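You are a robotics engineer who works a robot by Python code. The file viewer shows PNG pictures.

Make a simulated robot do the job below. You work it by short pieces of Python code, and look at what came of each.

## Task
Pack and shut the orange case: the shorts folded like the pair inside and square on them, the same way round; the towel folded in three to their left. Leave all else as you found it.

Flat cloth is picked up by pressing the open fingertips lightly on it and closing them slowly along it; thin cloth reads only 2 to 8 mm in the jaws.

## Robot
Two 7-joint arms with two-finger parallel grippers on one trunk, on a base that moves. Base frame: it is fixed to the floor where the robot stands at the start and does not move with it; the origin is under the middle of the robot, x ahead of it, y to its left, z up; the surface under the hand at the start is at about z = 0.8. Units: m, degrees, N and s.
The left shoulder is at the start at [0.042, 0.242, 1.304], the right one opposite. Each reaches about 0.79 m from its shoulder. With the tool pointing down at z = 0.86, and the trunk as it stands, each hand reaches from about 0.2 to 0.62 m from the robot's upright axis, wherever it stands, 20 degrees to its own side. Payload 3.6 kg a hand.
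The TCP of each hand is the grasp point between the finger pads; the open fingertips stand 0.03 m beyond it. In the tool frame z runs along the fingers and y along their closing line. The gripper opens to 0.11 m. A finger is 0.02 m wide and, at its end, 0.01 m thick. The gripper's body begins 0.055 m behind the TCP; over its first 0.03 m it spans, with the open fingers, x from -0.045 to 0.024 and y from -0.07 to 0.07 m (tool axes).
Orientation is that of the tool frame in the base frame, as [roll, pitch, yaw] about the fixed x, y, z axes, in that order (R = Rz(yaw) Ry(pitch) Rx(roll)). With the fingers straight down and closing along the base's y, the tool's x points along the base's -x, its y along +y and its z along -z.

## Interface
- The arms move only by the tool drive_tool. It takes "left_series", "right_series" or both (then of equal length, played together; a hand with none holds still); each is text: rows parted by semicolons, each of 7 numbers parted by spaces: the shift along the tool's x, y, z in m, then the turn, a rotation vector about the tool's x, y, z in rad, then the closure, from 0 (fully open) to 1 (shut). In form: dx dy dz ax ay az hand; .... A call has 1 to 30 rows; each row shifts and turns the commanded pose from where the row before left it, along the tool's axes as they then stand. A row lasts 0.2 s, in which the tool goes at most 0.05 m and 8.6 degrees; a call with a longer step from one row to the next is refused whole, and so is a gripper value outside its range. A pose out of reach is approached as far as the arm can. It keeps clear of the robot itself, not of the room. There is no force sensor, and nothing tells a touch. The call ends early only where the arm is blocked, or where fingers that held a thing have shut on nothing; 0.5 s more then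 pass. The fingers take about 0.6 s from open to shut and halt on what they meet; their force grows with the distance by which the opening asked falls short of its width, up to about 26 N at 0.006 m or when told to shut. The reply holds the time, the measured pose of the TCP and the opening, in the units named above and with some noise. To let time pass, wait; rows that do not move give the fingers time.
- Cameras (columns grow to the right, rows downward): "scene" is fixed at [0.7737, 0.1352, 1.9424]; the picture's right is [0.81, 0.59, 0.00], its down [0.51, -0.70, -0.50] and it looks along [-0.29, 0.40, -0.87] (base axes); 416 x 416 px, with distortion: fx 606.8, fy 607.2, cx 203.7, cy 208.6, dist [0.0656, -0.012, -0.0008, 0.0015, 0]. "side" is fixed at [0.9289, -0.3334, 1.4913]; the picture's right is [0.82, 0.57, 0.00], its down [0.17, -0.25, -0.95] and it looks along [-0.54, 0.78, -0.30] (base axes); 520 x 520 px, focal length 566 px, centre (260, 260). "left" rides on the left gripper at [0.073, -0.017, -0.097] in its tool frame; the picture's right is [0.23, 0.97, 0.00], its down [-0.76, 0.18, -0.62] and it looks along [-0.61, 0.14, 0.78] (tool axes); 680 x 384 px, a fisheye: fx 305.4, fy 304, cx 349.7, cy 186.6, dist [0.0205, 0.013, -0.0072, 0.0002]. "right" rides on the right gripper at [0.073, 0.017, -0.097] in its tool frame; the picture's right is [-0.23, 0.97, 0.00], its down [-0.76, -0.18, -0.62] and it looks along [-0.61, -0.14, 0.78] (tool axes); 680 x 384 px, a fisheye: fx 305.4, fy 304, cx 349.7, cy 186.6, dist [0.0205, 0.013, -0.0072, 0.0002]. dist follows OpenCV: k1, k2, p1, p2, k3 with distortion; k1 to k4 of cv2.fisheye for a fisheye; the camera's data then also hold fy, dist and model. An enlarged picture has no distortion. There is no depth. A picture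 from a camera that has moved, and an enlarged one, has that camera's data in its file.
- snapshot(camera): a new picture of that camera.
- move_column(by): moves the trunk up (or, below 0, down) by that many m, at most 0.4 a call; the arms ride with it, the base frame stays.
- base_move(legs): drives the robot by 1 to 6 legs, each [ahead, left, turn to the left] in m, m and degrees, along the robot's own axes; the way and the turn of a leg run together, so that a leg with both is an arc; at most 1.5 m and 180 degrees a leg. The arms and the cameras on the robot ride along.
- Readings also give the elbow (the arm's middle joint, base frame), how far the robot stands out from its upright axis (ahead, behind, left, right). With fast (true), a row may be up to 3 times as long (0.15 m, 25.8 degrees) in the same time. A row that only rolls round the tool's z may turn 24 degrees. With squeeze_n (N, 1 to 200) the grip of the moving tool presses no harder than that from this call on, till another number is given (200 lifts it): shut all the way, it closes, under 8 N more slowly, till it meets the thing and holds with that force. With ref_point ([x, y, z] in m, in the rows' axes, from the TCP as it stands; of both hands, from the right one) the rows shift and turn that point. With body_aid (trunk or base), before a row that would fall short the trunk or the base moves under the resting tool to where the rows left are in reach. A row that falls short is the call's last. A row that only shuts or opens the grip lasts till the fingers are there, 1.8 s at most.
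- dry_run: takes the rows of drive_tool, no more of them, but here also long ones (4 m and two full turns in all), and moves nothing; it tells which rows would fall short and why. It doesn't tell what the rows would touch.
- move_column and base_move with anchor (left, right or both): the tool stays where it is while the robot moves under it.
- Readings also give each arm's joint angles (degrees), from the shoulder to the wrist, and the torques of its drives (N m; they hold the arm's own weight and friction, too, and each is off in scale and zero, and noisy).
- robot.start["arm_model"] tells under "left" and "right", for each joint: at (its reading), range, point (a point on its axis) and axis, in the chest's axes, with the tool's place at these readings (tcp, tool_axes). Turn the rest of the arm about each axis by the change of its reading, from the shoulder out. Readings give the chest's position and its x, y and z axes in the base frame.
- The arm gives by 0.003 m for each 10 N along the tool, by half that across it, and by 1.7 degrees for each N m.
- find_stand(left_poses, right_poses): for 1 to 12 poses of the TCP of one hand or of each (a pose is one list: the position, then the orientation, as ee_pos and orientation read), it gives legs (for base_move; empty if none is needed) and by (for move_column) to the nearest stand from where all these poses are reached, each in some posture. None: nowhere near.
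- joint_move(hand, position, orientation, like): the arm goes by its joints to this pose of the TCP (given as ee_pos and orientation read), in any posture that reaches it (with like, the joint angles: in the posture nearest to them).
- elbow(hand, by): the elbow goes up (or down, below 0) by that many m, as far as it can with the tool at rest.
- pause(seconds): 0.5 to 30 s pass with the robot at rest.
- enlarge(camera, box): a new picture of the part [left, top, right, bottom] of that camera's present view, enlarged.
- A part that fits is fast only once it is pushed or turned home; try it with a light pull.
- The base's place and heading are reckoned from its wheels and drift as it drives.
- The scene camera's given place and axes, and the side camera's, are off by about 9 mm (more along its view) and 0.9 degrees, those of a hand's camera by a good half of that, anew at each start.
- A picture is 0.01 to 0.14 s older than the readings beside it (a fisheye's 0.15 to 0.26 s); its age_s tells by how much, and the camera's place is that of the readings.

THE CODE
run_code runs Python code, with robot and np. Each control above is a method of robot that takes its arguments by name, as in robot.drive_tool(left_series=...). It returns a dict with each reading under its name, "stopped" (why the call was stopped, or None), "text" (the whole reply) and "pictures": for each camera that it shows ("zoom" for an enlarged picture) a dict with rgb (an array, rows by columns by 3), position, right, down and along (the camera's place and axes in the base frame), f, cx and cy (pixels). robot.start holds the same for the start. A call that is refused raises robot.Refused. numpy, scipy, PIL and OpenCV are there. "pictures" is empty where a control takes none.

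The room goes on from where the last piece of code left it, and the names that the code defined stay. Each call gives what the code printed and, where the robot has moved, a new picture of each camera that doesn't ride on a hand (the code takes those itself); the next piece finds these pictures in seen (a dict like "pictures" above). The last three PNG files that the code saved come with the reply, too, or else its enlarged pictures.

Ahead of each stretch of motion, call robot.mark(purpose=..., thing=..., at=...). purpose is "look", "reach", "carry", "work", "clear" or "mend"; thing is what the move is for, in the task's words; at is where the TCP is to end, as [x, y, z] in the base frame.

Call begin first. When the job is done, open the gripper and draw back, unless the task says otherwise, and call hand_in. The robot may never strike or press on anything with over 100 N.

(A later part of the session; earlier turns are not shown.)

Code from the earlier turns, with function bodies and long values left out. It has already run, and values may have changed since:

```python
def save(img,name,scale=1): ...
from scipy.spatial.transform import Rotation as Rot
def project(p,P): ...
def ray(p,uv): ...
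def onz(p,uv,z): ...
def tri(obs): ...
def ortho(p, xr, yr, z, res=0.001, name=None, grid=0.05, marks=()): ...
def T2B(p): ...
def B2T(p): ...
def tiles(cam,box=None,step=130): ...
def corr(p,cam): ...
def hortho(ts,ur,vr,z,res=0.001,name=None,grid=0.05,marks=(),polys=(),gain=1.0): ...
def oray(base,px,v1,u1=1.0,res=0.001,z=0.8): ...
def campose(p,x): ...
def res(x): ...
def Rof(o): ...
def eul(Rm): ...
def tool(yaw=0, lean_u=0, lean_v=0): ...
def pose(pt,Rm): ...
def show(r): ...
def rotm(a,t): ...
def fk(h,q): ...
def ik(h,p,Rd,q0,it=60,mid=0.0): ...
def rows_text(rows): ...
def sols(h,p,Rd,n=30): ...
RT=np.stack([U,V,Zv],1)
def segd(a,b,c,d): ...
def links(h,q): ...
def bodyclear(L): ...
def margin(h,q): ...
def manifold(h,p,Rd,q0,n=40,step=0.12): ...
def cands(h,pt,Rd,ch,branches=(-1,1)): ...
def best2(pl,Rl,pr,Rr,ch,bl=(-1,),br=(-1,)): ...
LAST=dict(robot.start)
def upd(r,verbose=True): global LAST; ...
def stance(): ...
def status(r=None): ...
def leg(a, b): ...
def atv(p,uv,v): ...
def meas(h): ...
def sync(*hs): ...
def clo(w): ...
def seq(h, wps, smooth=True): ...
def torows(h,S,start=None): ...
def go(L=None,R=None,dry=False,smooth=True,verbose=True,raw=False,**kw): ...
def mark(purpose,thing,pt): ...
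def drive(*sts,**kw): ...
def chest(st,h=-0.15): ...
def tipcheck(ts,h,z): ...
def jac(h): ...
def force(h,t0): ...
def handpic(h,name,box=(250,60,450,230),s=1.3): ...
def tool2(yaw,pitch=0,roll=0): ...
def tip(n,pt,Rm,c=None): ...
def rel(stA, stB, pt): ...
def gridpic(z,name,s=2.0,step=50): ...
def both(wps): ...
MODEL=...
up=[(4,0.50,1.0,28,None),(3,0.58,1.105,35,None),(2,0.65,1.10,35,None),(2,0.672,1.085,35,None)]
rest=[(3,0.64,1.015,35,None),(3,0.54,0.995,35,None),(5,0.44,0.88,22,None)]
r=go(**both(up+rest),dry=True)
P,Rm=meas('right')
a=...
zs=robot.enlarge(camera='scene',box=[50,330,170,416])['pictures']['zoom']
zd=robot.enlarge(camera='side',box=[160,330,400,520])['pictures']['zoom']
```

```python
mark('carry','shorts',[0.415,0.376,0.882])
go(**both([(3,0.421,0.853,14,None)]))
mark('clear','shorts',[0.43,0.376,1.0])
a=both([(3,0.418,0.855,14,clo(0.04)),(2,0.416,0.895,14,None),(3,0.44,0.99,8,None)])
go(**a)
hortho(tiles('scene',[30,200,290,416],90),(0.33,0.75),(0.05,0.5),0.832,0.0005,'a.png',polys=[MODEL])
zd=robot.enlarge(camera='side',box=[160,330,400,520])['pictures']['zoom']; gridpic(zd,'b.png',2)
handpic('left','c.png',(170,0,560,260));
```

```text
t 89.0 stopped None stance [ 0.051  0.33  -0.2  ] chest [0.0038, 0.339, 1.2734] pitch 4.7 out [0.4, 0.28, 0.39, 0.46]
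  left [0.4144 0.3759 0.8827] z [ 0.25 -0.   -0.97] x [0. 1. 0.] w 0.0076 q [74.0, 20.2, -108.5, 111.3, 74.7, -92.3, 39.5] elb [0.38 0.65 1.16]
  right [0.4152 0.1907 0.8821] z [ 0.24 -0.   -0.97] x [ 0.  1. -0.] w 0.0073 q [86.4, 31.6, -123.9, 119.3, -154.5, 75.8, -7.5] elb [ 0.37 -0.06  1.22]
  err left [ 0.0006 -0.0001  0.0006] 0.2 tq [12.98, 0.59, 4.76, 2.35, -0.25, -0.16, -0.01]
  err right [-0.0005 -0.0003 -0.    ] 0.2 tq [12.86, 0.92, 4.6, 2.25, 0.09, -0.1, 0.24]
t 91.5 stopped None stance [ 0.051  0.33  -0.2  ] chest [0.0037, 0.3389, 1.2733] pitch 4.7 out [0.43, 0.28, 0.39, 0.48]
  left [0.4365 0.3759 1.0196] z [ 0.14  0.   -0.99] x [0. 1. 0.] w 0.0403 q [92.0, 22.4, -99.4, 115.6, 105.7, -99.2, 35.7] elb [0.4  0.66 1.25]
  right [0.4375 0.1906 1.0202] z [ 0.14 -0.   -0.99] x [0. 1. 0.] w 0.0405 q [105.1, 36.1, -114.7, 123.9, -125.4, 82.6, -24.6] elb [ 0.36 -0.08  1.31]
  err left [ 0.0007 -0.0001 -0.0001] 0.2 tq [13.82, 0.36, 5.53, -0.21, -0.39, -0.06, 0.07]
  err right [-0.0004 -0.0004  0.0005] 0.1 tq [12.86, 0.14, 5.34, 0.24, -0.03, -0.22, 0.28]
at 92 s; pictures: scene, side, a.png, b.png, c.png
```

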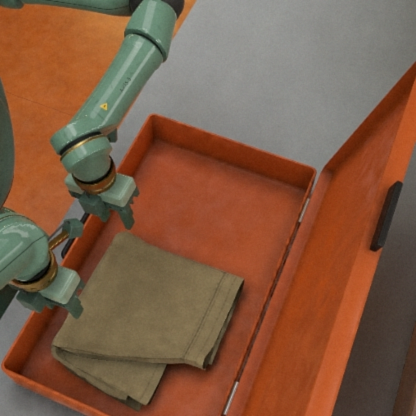

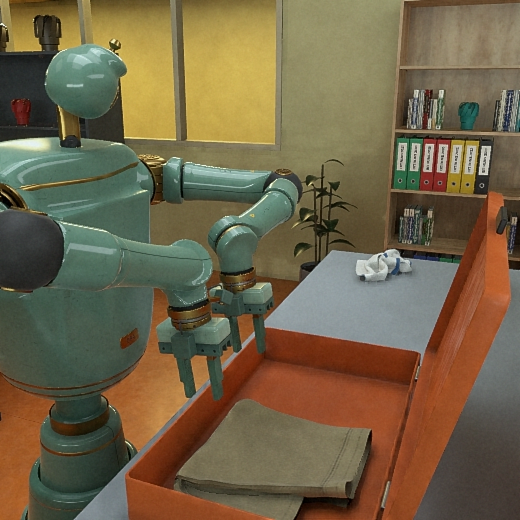

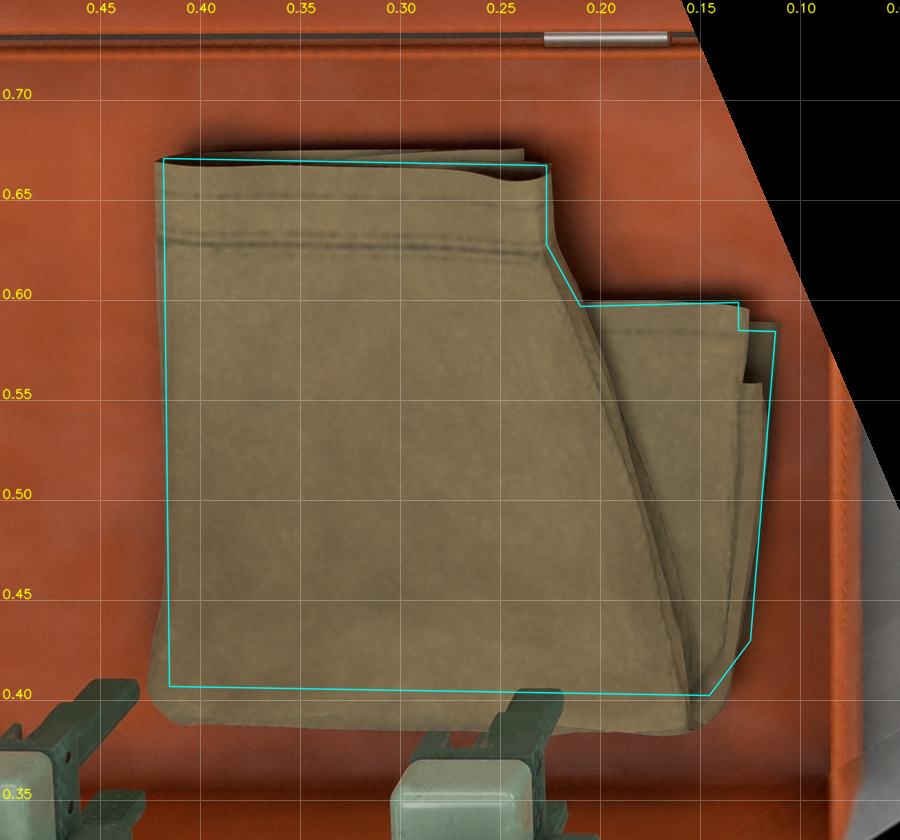

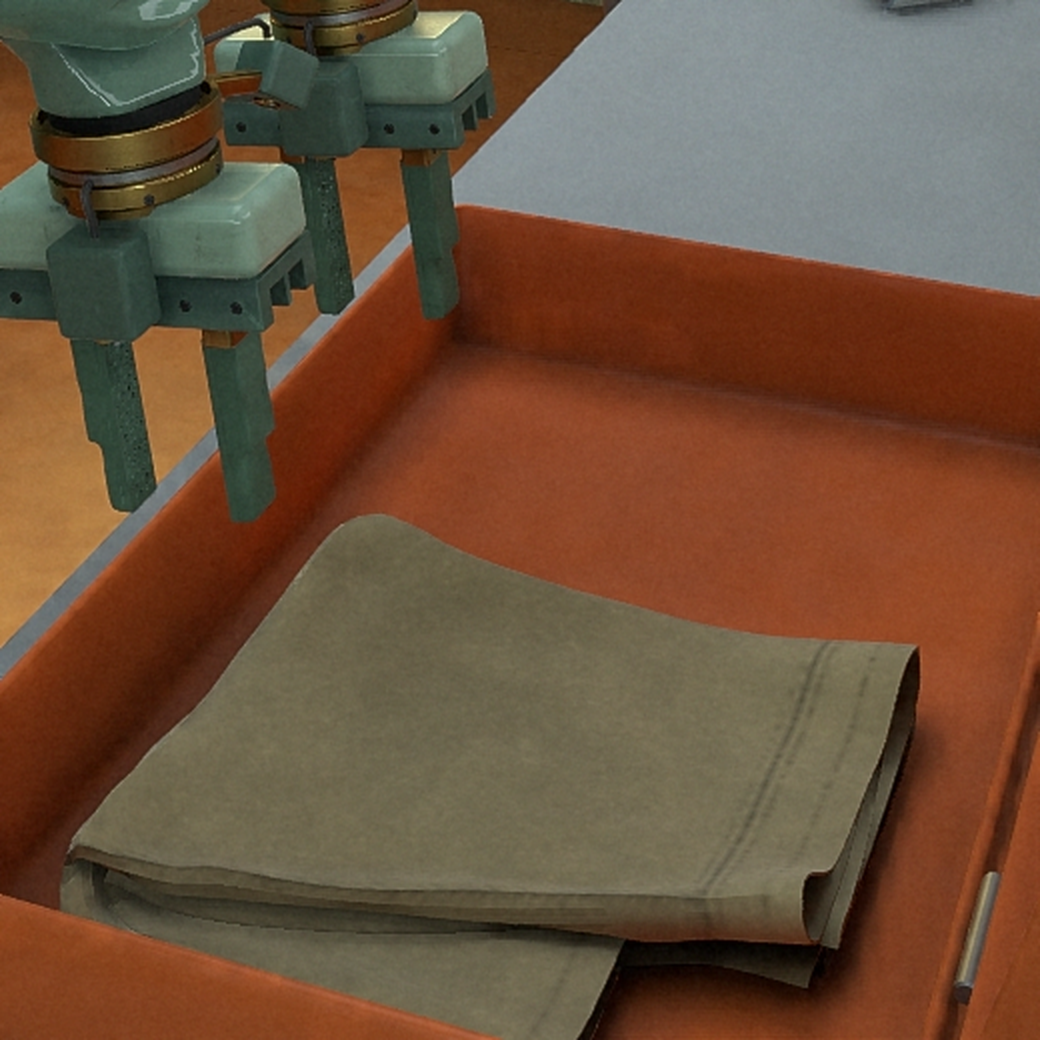

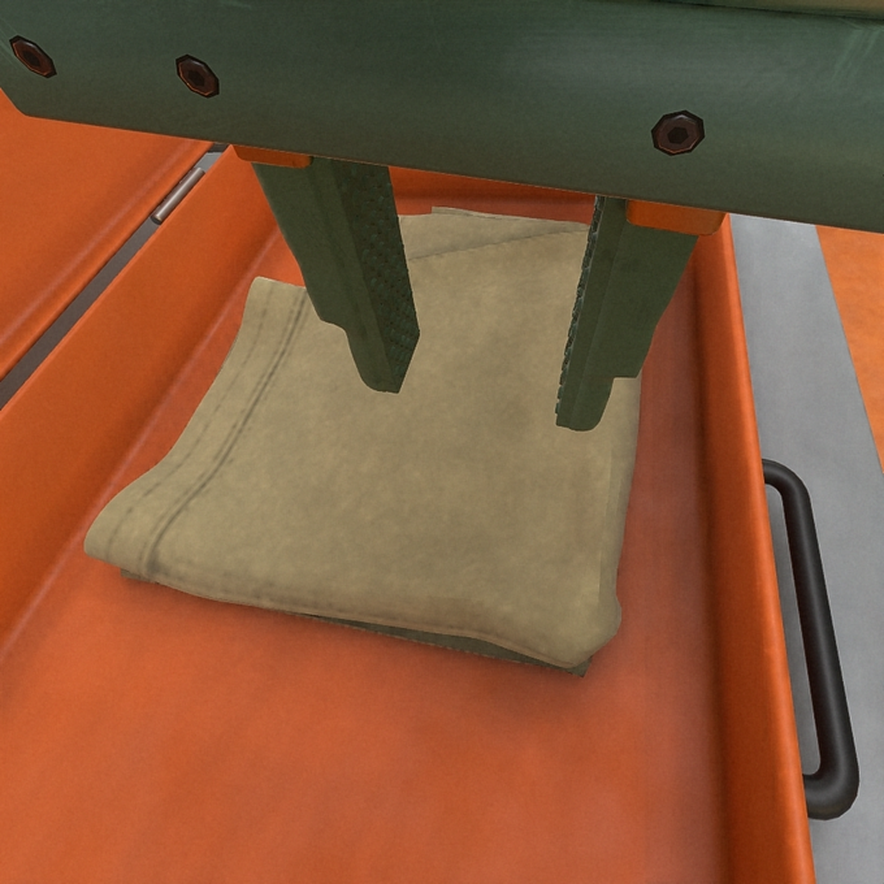

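```python
mark('reach','towel',[0.405,1.60,0.833])
drive((0.035,1.39,0.0))
L=[(7,(0.41,1.615,0.99),tool(-90),clo(0.05))]; R=[(7,(0.43,1.40,0.99),tool(-90),clo(0.05))]
r=go(L=L,R=R,dry=True)
if 'every row' in r['text']:
    go(L=L,R=R)
    TL3=tiles('left',[100,0,600,280],170); TR3=tiles('right',[100,0,600,280],170)
    hortho(TL3,(0.22,0.70),(1.28,1.78),0.805,0.0005,'a.png')
    hortho(TR3,(0.22,0.70),(1.28,1.78),0.805,0.0005,'b.png')
    zd=robot.enlarge(camera='side',box=[345,235,420,295])['pictures']['zoom']; gridpic(zd,'c.png',2); zd=corr(zd,'side')
```

```text
t 98.1 stopped None stance [0.038 1.39  0.9  ] chest [-0.2561, 1.3724, 1.2734] pitch 4.7 out [0.43, 0.28, 0.39, 0.48]
  left [0.4202 1.4492 1.0197] z [ 0.14  0.01 -0.99] x [-0.02  1.    0.  ] w 0.0403 q [92.0, 22.4, -99.4, 115.6, 105.6, -99.2, 35.7] elb [0.38 1.73 1.25]
  right [0.4253 1.2641 1.0204] z [ 0.14  0.   -0.99] x [-0.02  1.   -0.  ] w 0.0405 q [105.1, 36.1, -114.7, 124.0, -125.5, 82.7, -24.5] elb [0.36 0.99 1.31]
DRY 7 rows, max step {'left': (np.float64(0.024), np.float64(1.1)), 'right': (np.float64(0.02), np.float64(1.2))} every row is in reach
t 100.0 stopped None stance [0.038 1.39  0.9  ] chest [-0.2559, 1.3712, 1.2733] pitch 4.7 out [0.45, 0.28, 0.54, 0.33]
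  left [0.4099 1.614  0.9897] z [ 0.  0. -1.] x [-0.  1. -0.] w 0.0487 q [86.6, 52.9, -99.2, 122.6, 106.0, -95.2, 9.2] elb [0.29 1.87 1.24]
  right [0.4302 1.3999 0.9899] z [-0.  0. -1.] x [-0.  1.  0.] w 0.0504 q [96.2, 10.7, -108.5, 100.0, -116.2, 85.2, -24.7] elb [0.4  1.13 1.27]
  err left [-0.0001 -0.001  -0.0003] 0.2 tq [12.54, 1.07, 4.82, 0.69, -0.14, -0.06, 0.0]
  err right [ 0.0002 -0.0001 -0.0001] 0.3 tq [14.88, 0.66, 5.95, 0.19, 0.19, -0.11, 0.21]
at 100 s; pictures: scene, side, a.png, b.png, c.png
```

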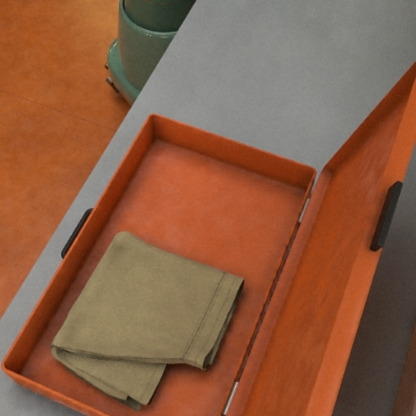

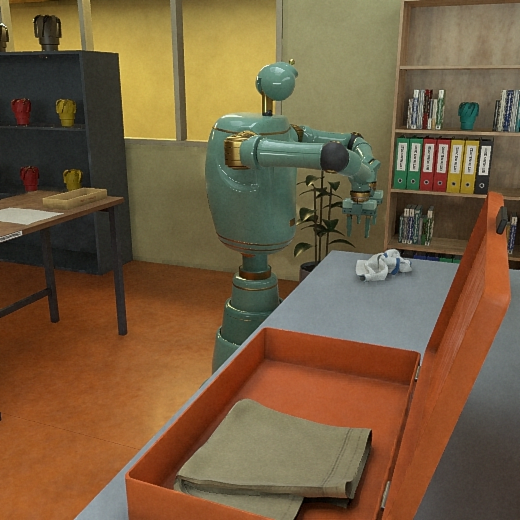

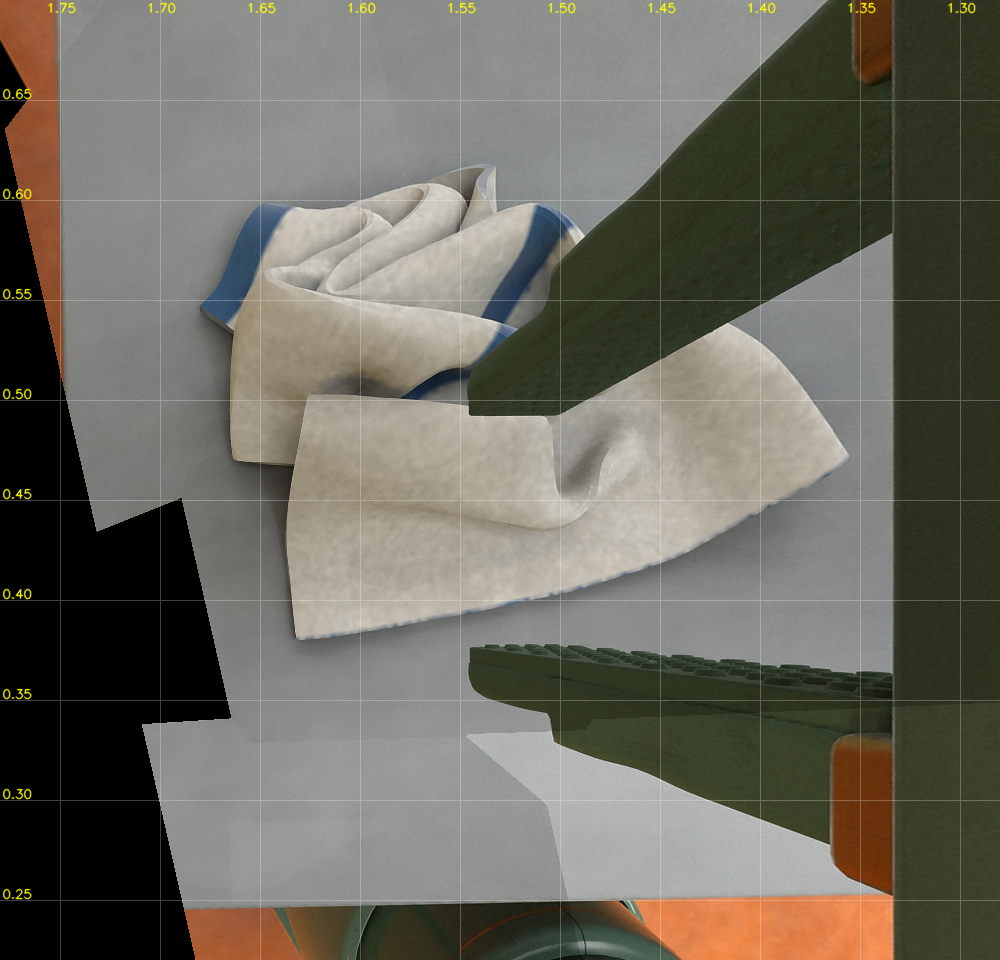

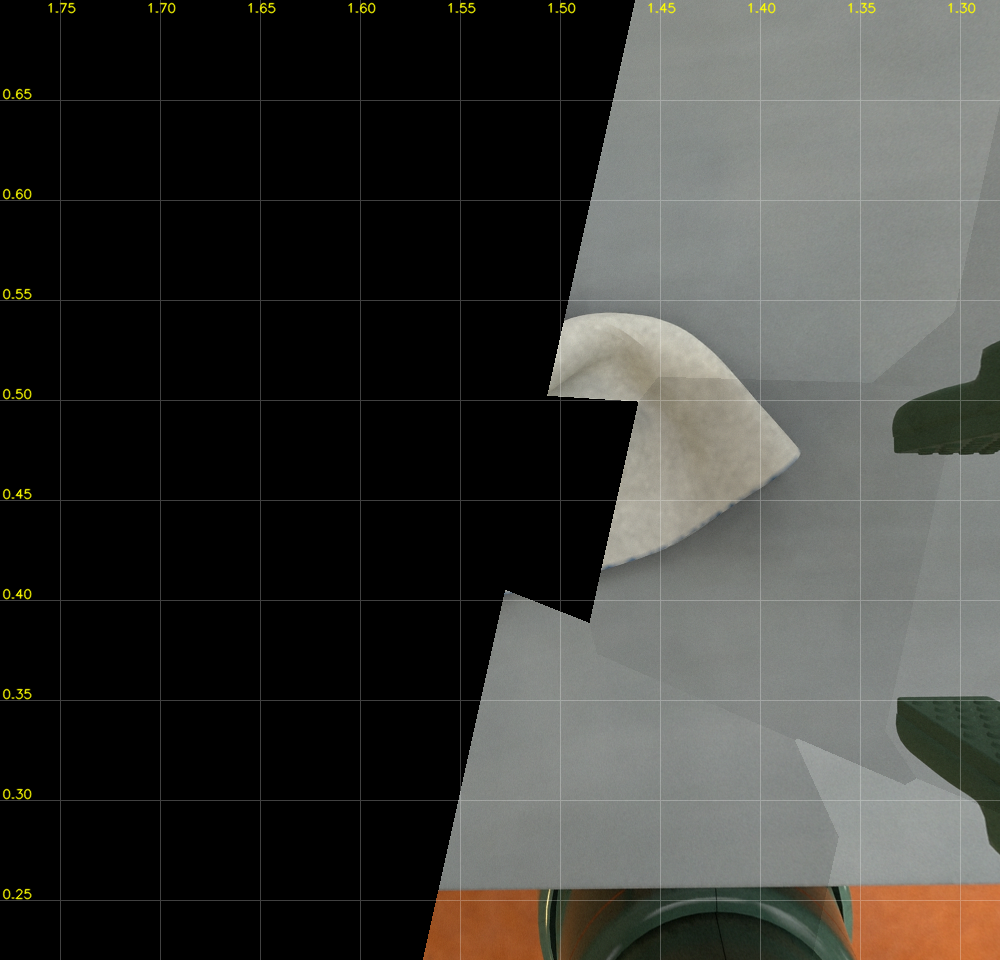

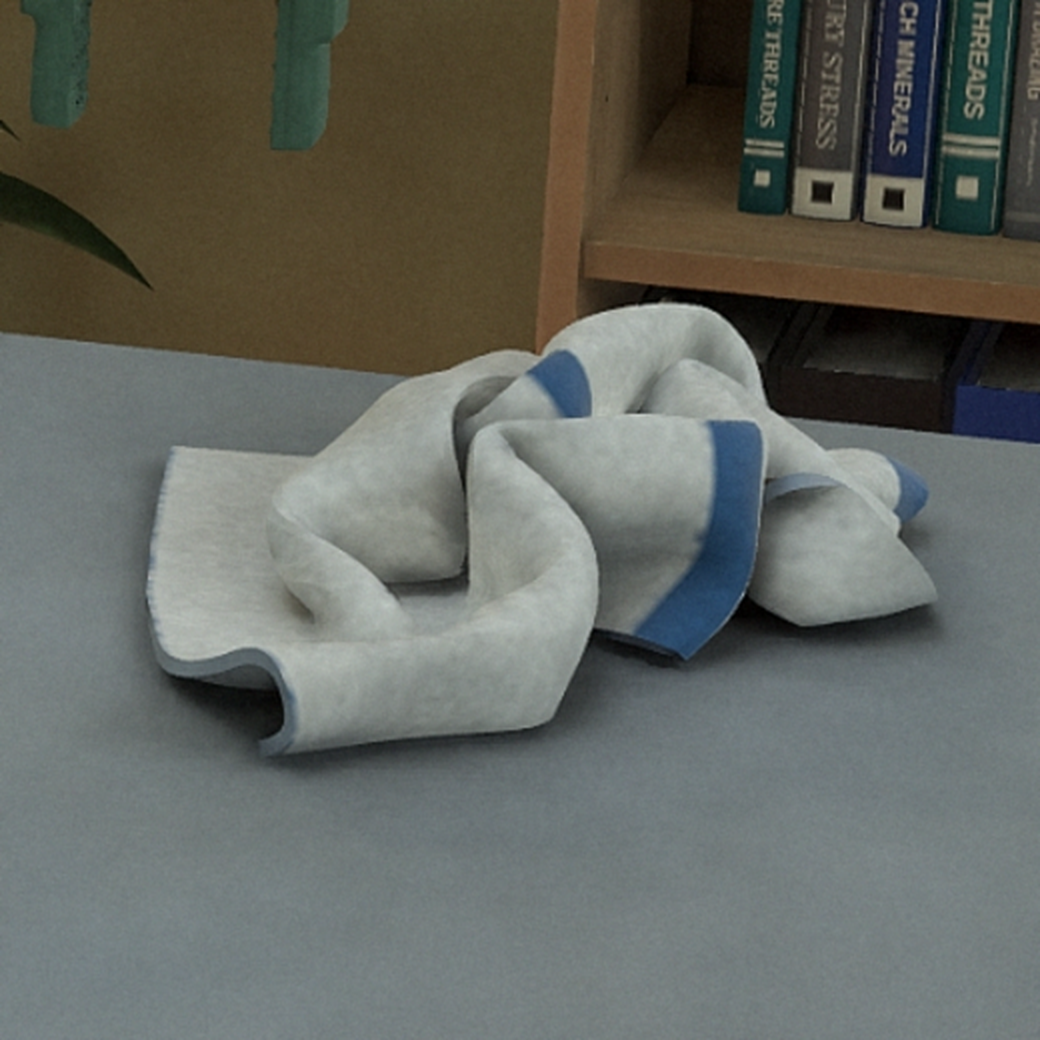

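```python
def toolc(yaw,lean=0):
    # lean about the tool's x: for yaw near -90, positive points the fingers ahead along the closing line
    R0=tool(yaw); a=np.radians(yaw+90); ax=RT@np.array([np.sin(a),-np.cos(a),0])
    return Rot.from_rotvec(ax*np.radians(lean)).as_matrix()@R0
TQ={h:list(LAST[h+'_joint torques']) for h in('left','right')}
mark('reach','towel',[0.401,1.607,0.831])
Rl=toolc(-80,5); Rr=toolc(-53,5); print((RT.T@Rl)[:,2],(RT.T@Rr)[:,2])
go(L=[tip(5,(0.402,1.607,0.85),Rl,clo(0.06)),tip(2,(0.402,1.607,0.815),Rl),tip(2,(0.402,1.607,0.8005),Rl)],
   R=[tip(5,(0.457,1.429,0.86),Rr,clo(0.06)),tip(2,(0.457,1.429,0.815),Rr),tip(2,(0.457,1.429,0.7985),Rr)])
for h in TQ: print(h,force(h,TQ[h]).round(1))
handpic('left','a.png',(200,10,500,260)); handpic('right','b.png',(200,10,500,260));
zd=robot.enlarge(camera='side',box=[345,235,420,295])['pictures']['zoom']; gridpic(zd,'c.png',2)
```

```text
[ 0.08583165  0.01513444 -0.9961947 ] [ 0.06960567  0.05245164 -0.9961947 ]
t 102.1 stopped None stance [0.038 1.39  0.9  ] chest [-0.2569, 1.3718, 1.2737] pitch 4.6 out [0.47, 0.28, 0.51, 0.31]
  left [0.3995 1.606  0.8328] z [ 0.09  0.01 -1.  ] x [-0.17  0.98 -0.  ] w 0.0596 q [65.2, 45.8, -103.1, 109.8, 73.5, -78.2, 16.8] elb [0.28 1.84 1.15]
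  right [0.4544 1.4271 0.8303] z [ 0.07  0.05 -1.  ] x [-0.6  0.8  0. ] w 0.0582 q [79.3, 0.6, -119.5, 76.4, -121.5, 64.3, -58.6] elb [0.39 1.18 1.18]
  err left [ 0.     -0.0006  0.0024] 0.2 tq [8.87, 1.72, 2.99, 1.24, -0.26, 0.32, -0.05]
  err right [-0.0005 -0.0003  0.0019] 0.2 tq [12.7, -0.95, 3.72, 0.82, 0.18, -0.26, 0.25]
left [ 4.  -0.5  4.1]
right [ 1.  -2.1  6.5]
at 102 s; pictures: scene, side, a.png, b.png, c.png
```

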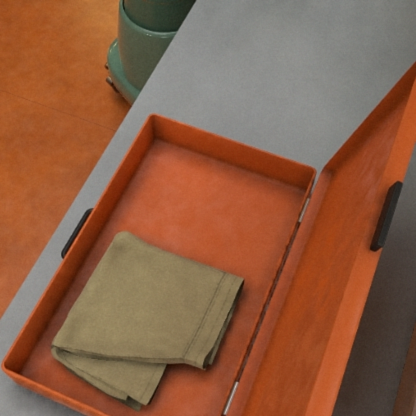

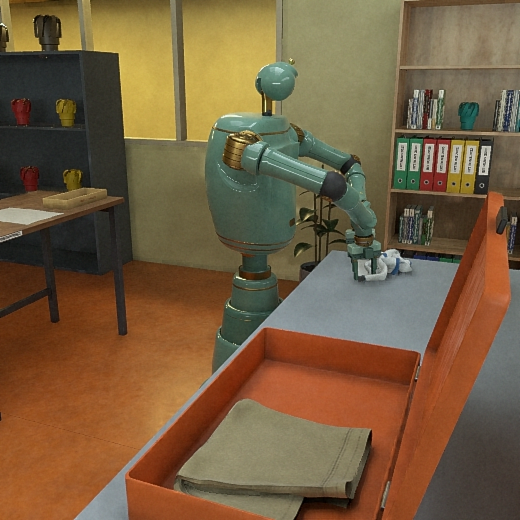

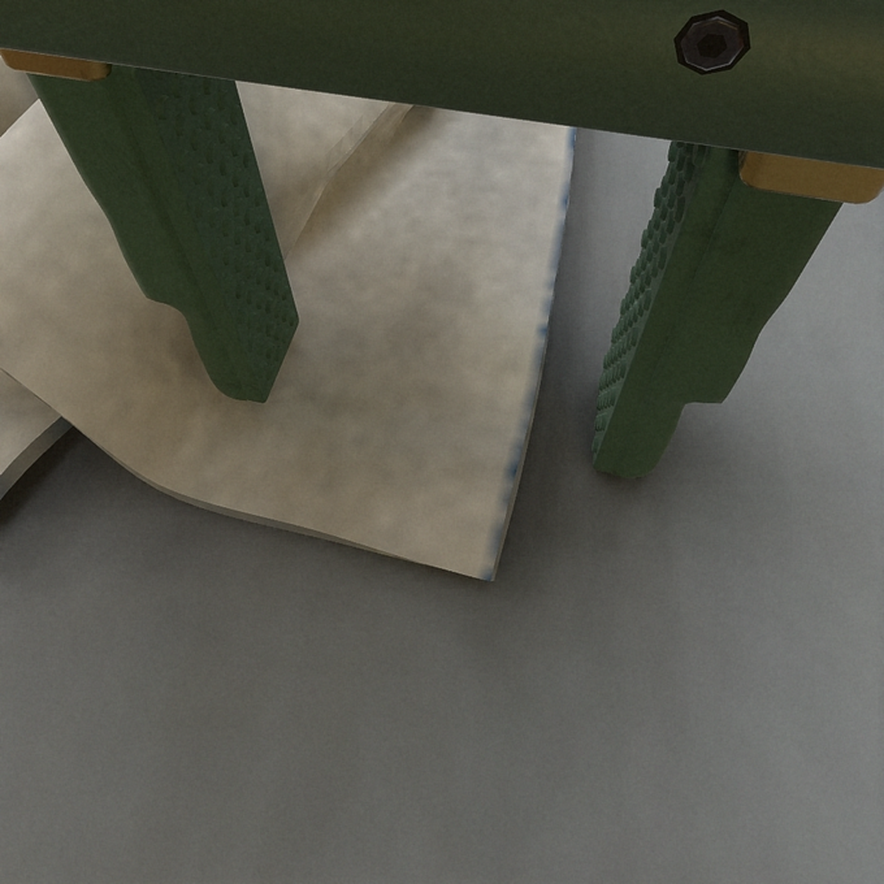

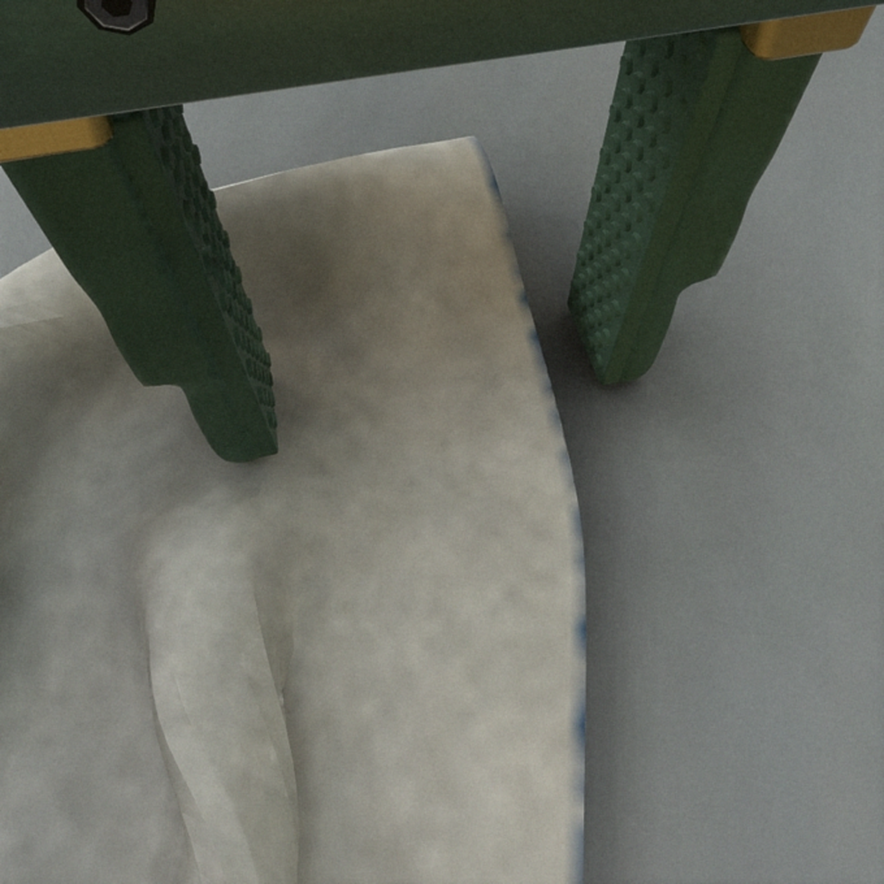

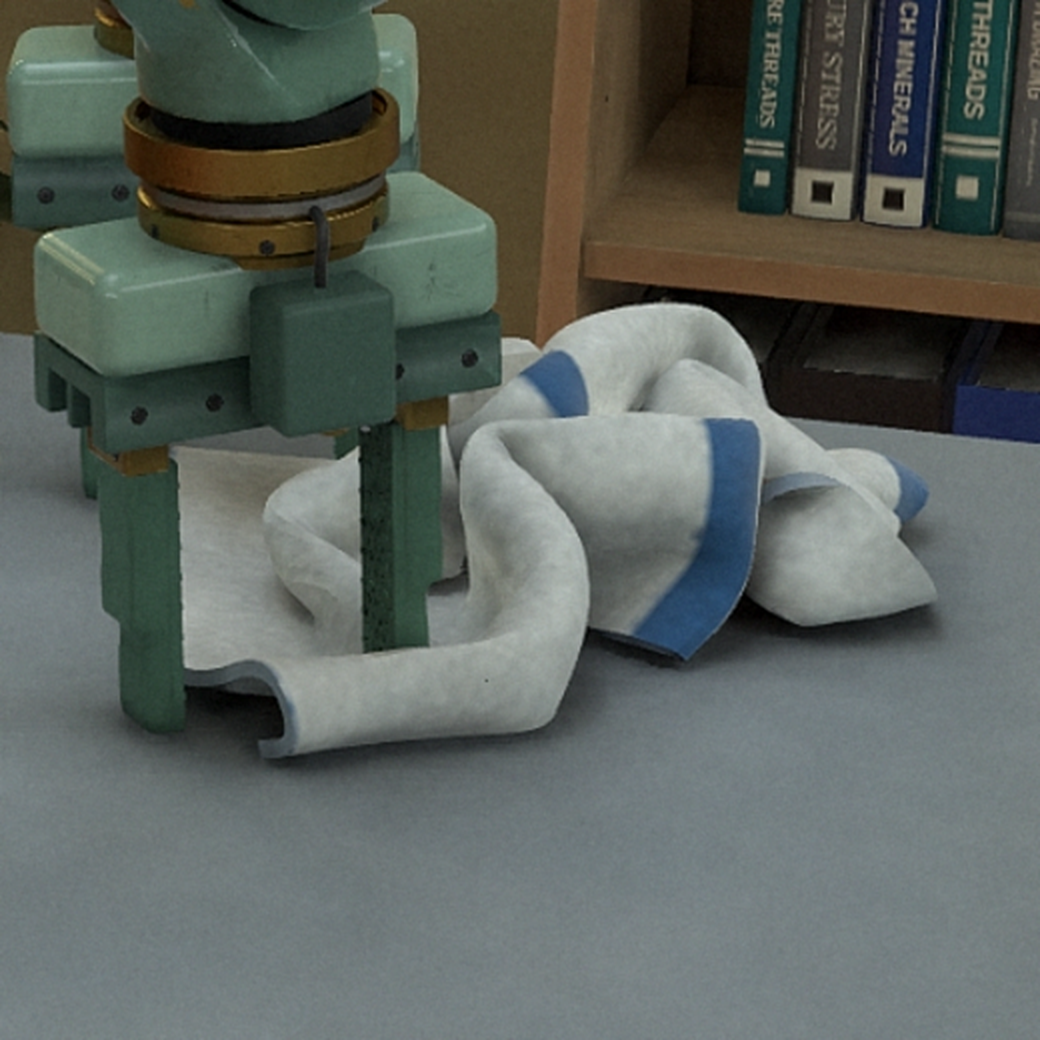

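```python
go(L=[(9,None,None,1.0),(2,None,None,None)],R=[(9,None,None,1.0),(2,None,None,None)],smooth=False)
handpic('left','a.png',(200,10,500,260)); handpic('right','b.png',(200,10,500,260));
zd=robot.enlarge(camera='side',box=[345,235,420,295])['pictures']['zoom']; gridpic(zd,'c.png',2)
```

```text
t 115.9 stopped None stance [0.038 1.39  0.9  ] chest [-0.2567, 1.3718, 1.2735] pitch 4.6 out [0.47, 0.28, 0.51, 0.31]
  left [0.3998 1.606  0.8326] z [ 0.09  0.02 -1.  ] x [-0.17  0.99  0.  ] w 0.0064 q [65.2, 45.6, -103.1, 109.9, 73.3, -78.8, 17.3] elb [0.28 1.84 1.15]
  right [0.4546 1.4273 0.8299] z [ 0.07  0.06 -1.  ] x [-0.6  0.8  0. ] w 0.0073 q [79.3, 0.7, -119.6, 76.8, -122.0, 63.9, -58.0] elb [0.39 1.18 1.18]
  err left [ 0.0004 -0.0005  0.0022] 0.4 tq [9.5, 3.08, 2.78, 1.69, 0.03, -0.03, -0.02]
  err right [-0.0003 -0.0001  0.0015] 0.4 tq [13.7, -0.06, 3.91, 0.52, 0.12, -0.12, 0.25]
at 116 s; pictures: scene, side, a.png, b.png, c.png
```

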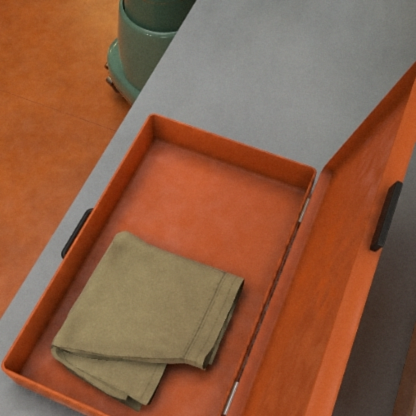

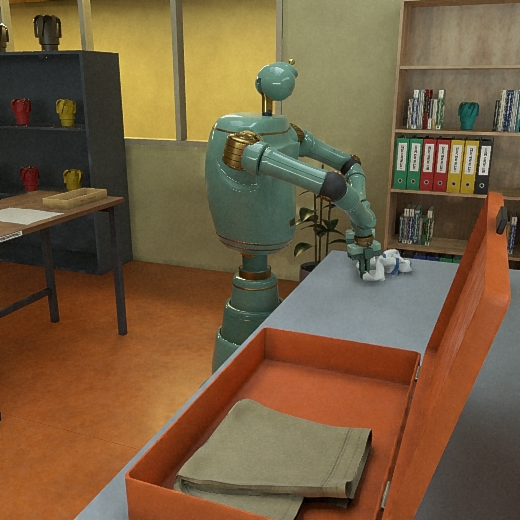

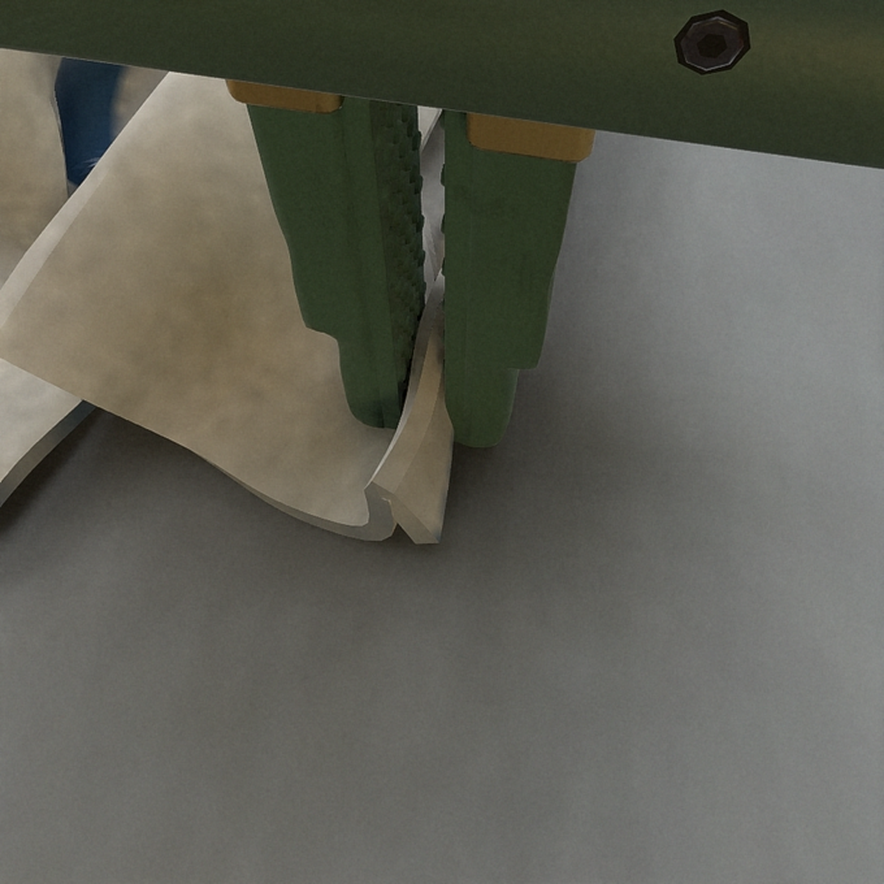

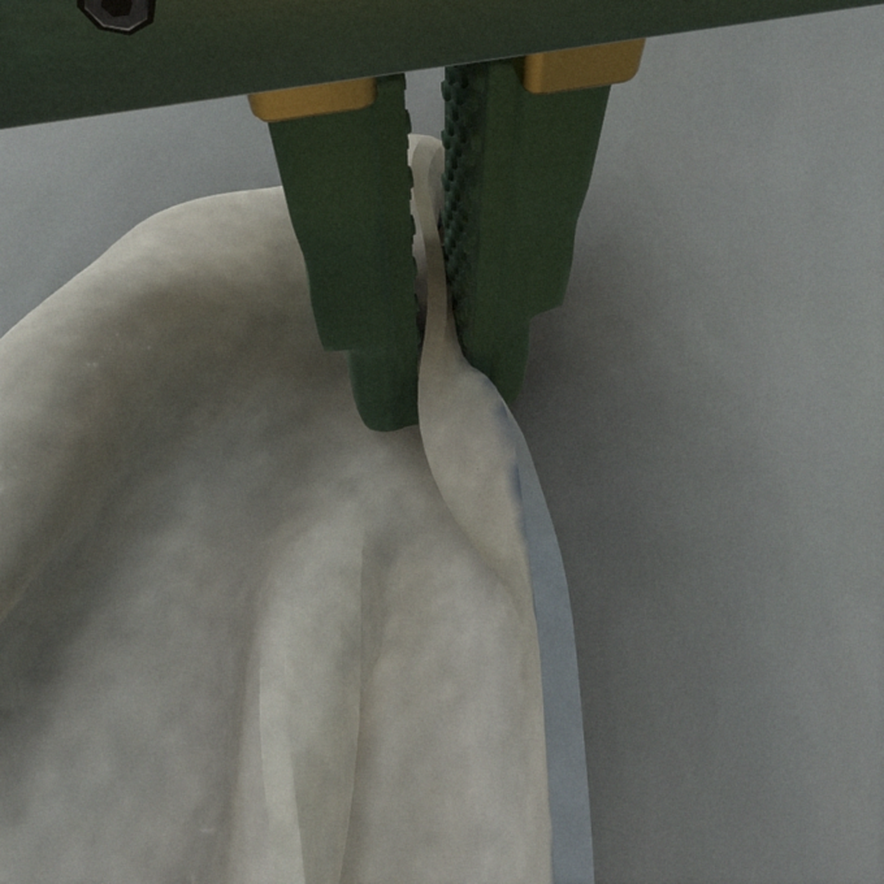

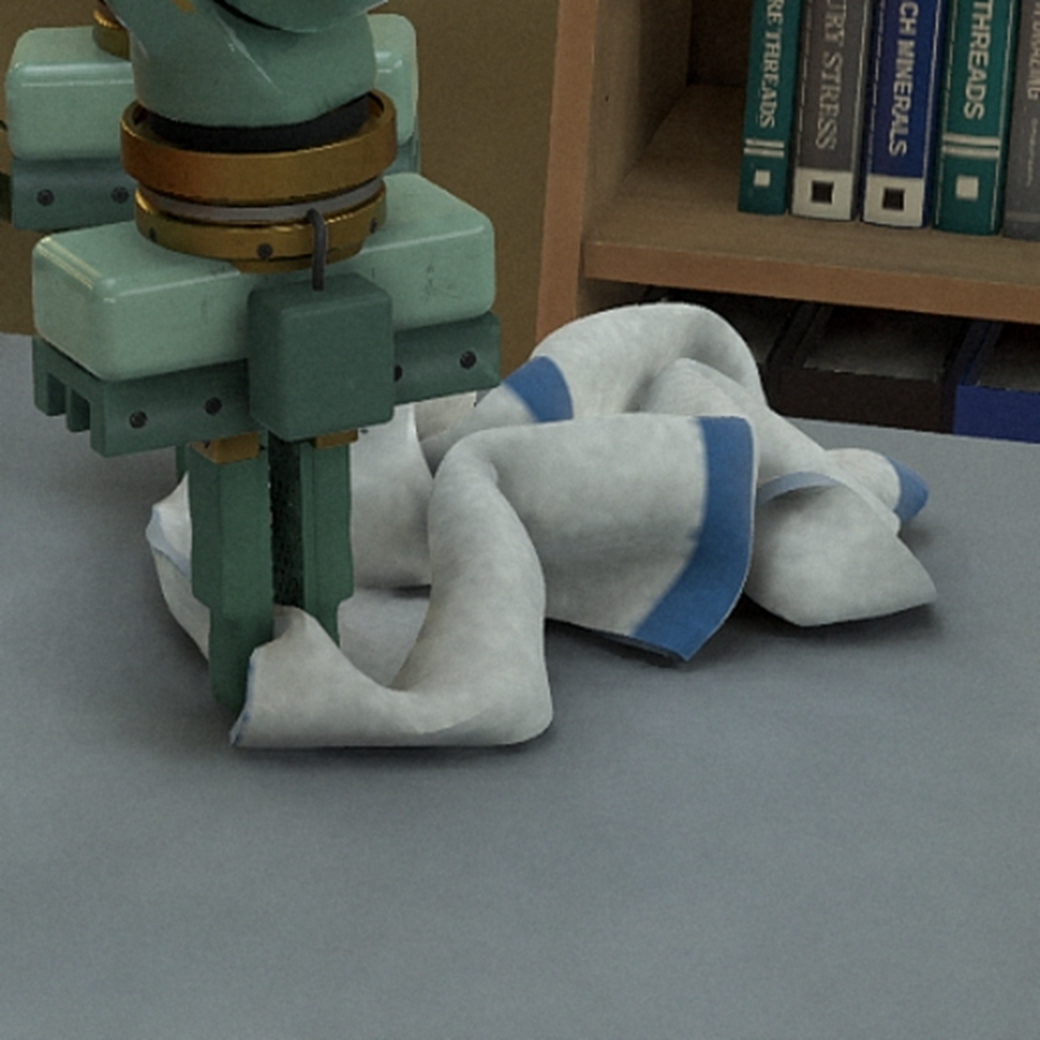

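```python
for hh in (0.0,0.06,0.12,0.18):
    out=[]
    for nm,u,z,le in [('hang',0.52,1.45,10),('far',0.67,1.37,25),('mid',0.5,1.15,25),('near',0.33,1.0,10),('rel',0.47,0.86,-25),('farpinch',0.64,0.83,0)]:
        b=best2((u,1.15,z),tool(-90,le),(u,0.955,z),tool(-90,le),chest((0.04,1.05,0),hh),(-1,),(1,))
        out.append((nm,None if not b else round(float(b[0]),3)))
    print(hh,out)
```

```text
0.0 [('hang', None), ('far', 0.065), ('mid', 0.065), ('near', 0.029), ('rel', 0.065), ('farpinch', None)]
0.06 [('hang', 0.029), ('far', 0.065), ('mid', 0.065), ('near', 0.046), ('rel', None), ('farpinch', None)]
0.12 [('hang', 0.061), ('far', 0.065), ('mid', 0.065), ('near', 0.034), ('rel', None), ('farpinch', None)]
0.18 [('hang', 0.065), ('far', 0.065), ('mid', 0.058), ('near', 0.032), ('rel', None), ('farpinch', None)]
at 116 s; pictures: none, as the robot has not moved
```

```python
mark('work','towel',[0.5,1.58,1.42])
L=[tip(2,(0.408,1.606,0.83),toolc(-81,5)),tip(5,(0.46,1.595,1.03),toolc(-89,8)),tip(6,(0.50,1.56,1.28),toolc(-90,18))]
R=[tip(2,(0.458,1.427,0.83),toolc(-58,5)),tip(5,(0.468,1.403,1.03),toolc(-86,8)),tip(6,(0.50,1.366,1.28),toolc(-90,18))]
r=go(L=L,R=R,dry=True)
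if 'every row' in r['text']:
    go(L=L,R=R); upd(robot.move_column(by=0.12)); sync()
    zd=robot.enlarge(camera='side',box=[290,90,470,300])['pictures']['zoom']; gridpic(zd,'a.png',2); zd=corr(zd,'side')
    handpic('left','b.png',(170,0,530,260)); handpic('right','c.png',(170,0,530,260));
```

```text
DRY 13 rows, max step {'left': (np.float64(0.042), np.float64(1.7)), 'right': (np.float64(0.042), np.float64(5.6))} every row is in reach
t 119.7 stopped None stance [0.038 1.39  0.9  ] chest [-0.256, 1.372, 1.2734] pitch 4.7 out [0.49, 0.28, 0.47, 0.37]
  left [0.4905 1.5596 1.3086] z [ 0.31 -0.   -0.95] x [ 0.  1. -0.] w 0.0045 q [125.6, 37.7, -88.6, 103.3, 142.5, -118.8, 15.7] elb [0.31 1.81 1.41]
  right [0.4913 1.3654 1.3086] z [ 0.31  0.   -0.95] x [-0.  1.  0.] w 0.0066 q [133.4, 16.8, -98.5, 92.5, -103.5, 105.5, -48.8] elb [0.33 1.09 1.46]
  err left [-0.0002 -0.0004  0.0001] 0.1 tq [14.47, -0.82, 5.51, -2.47, -0.46, -0.13, -0.01]
  err right [ 0.0006 -0.0006  0.0001] 0.2 tq [13.59, 2.4, 5.15, -3.29, -0.16, -0.35, 0.28]
t 121.8 stopped None stance [0.038 1.39  0.9  ] chest [-0.2748, 1.3674, 1.3934] pitch 1.5 out [0.49, 0.28, 0.47, 0.36]
  left [0.4909 1.5594 1.4281] z [ 0.31 -0.   -0.95] x [ 0.  1. -0.] w 0.0045 q [124.7, 36.1, -93.7, 99.1, 140.5, -113.8, 9.5] elb [0.29 1.8  1.54]
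  right [0.4915 1.3659 1.4276] z [ 0.31  0.   -0.95] x [-0.  1.  0.] w 0.0066 q [131.1, 15.1, -102.3, 88.1, -100.6, 102.4, -51.3] elb [0.31 1.1  1.58]
at 124 s; pictures: scene, side, a.png, b.png, c.png
```

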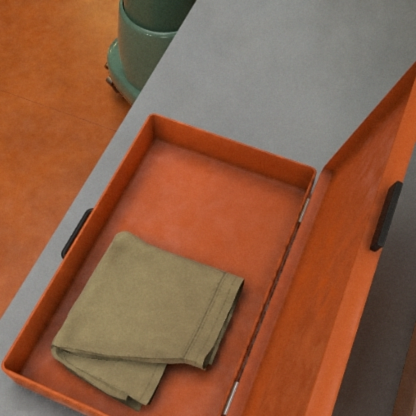

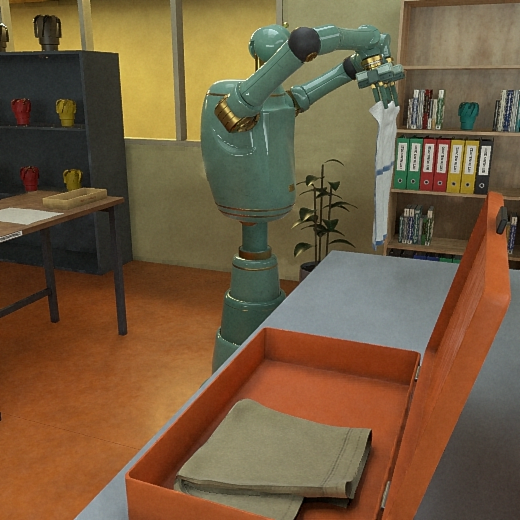

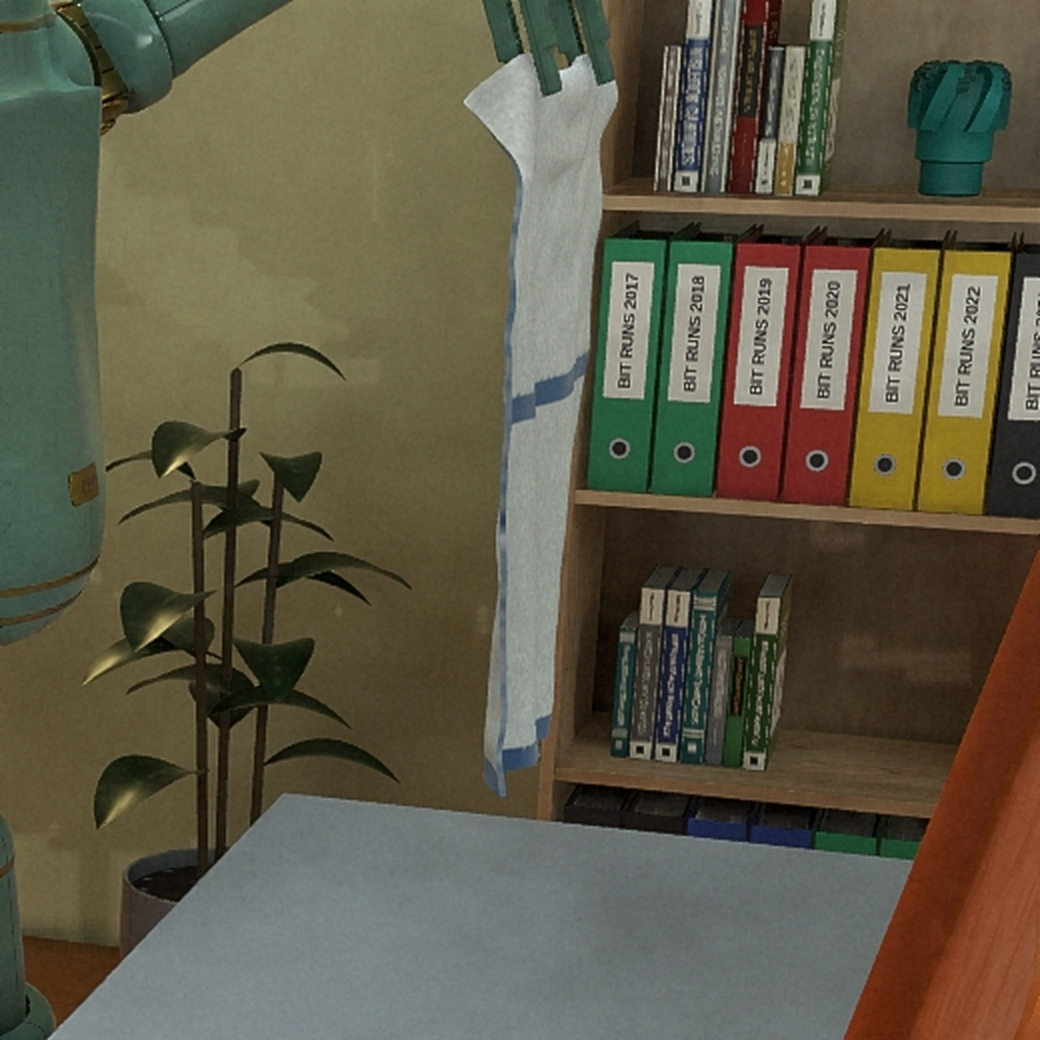

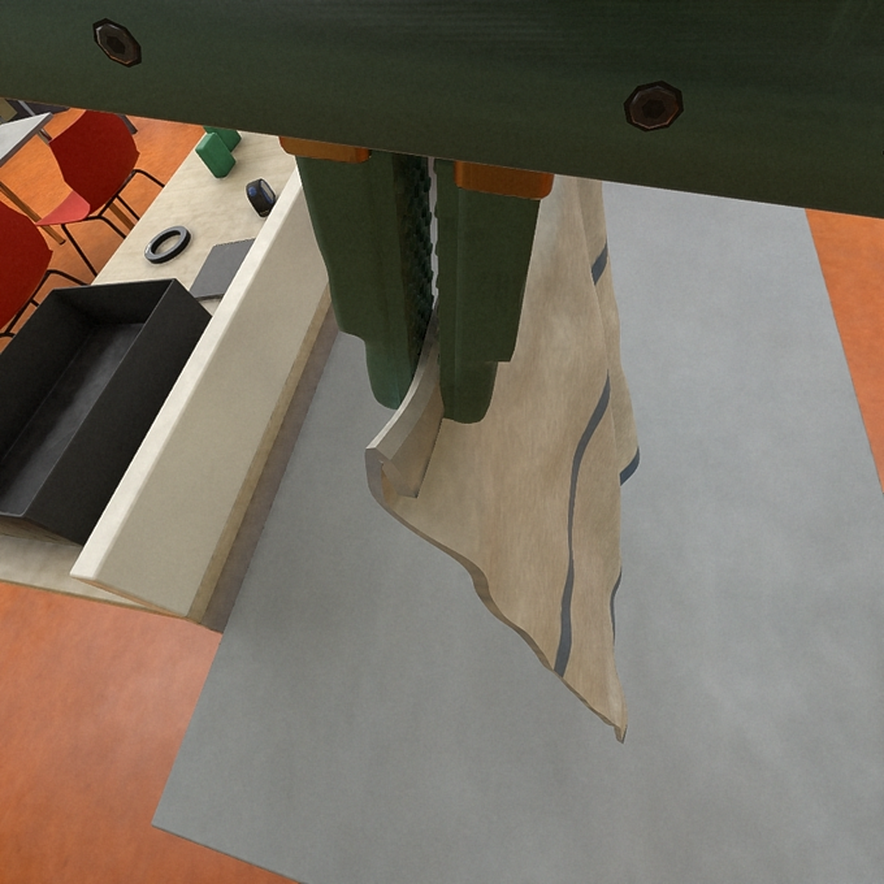

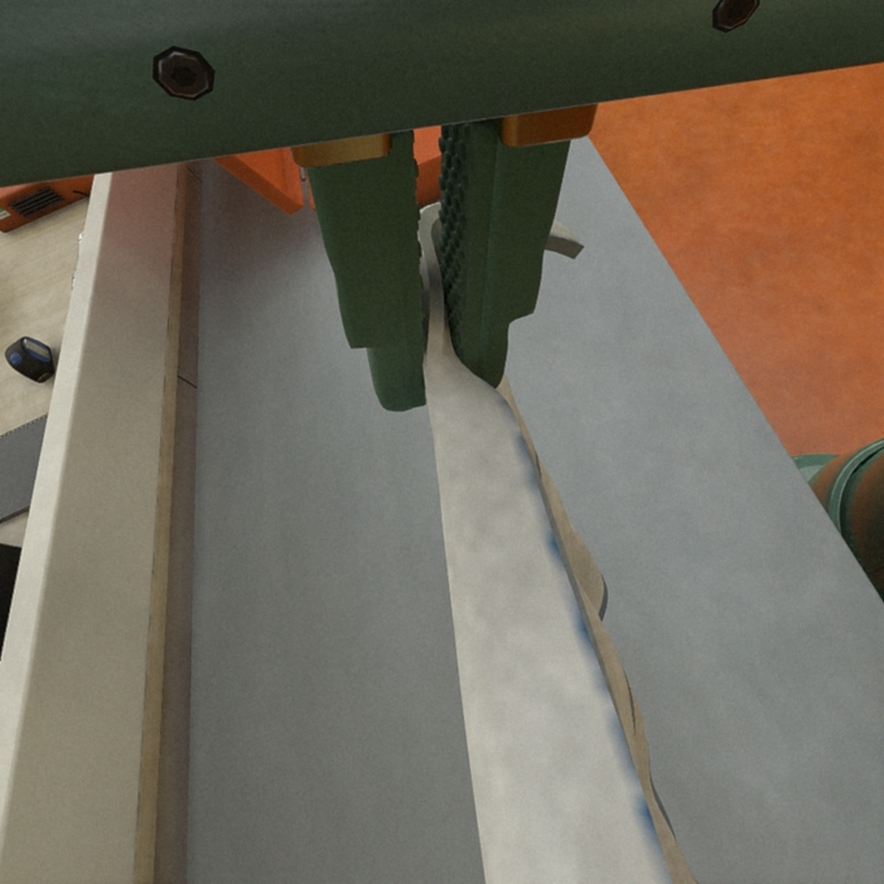

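```python
for nm,uv,v in [('R bottom',(500,795),1.285),('L bottom',(545,738),1.575),('R stripe',(510,412),1.285),('L stripe',(588,362),1.575),('R tip',(550,93),1.352),('L tip',(605,82),1.545),('corner B',(465,100),1.30)]:
    print(nm,atv(zd,np.array(uv)/2,v).round(3))
zl2=corr(robot.enlarge(camera='left',box=[170,0,530,260])['pictures']['zoom'],'left')
f=lambda x,y:np.array([679-x/1.3,679-y/1.3])
X,e=tri([(zd,np.array((545,738))/2),(zl2,f(624,742))]); print('L bottom',B2T(X).round(3),e)
X,e=tri([(zd,np.array((588,362))/2),(zl2,f(560,673))]); print('L stripe',B2T(X).round(3),e)
```

```text
R bottom [0.507 1.285 0.948]
L bottom [0.488 1.575 0.91 ]
R stripe [0.499 1.285 1.205]
L stripe [0.502 1.575 1.199]
R tip [0.5   1.352 1.401]
L tip [0.505 1.545 1.4  ]
corner B [0.456 1.3   1.398]
L bottom [0.492 1.586 0.908] [0.005500877951484233, 0.005500877951484161]
L stripe [0.501 1.586 1.198] [0.0006764467720784311, 0.0006764467720782064]
at 124 s; pictures: 388_zoom.png
```

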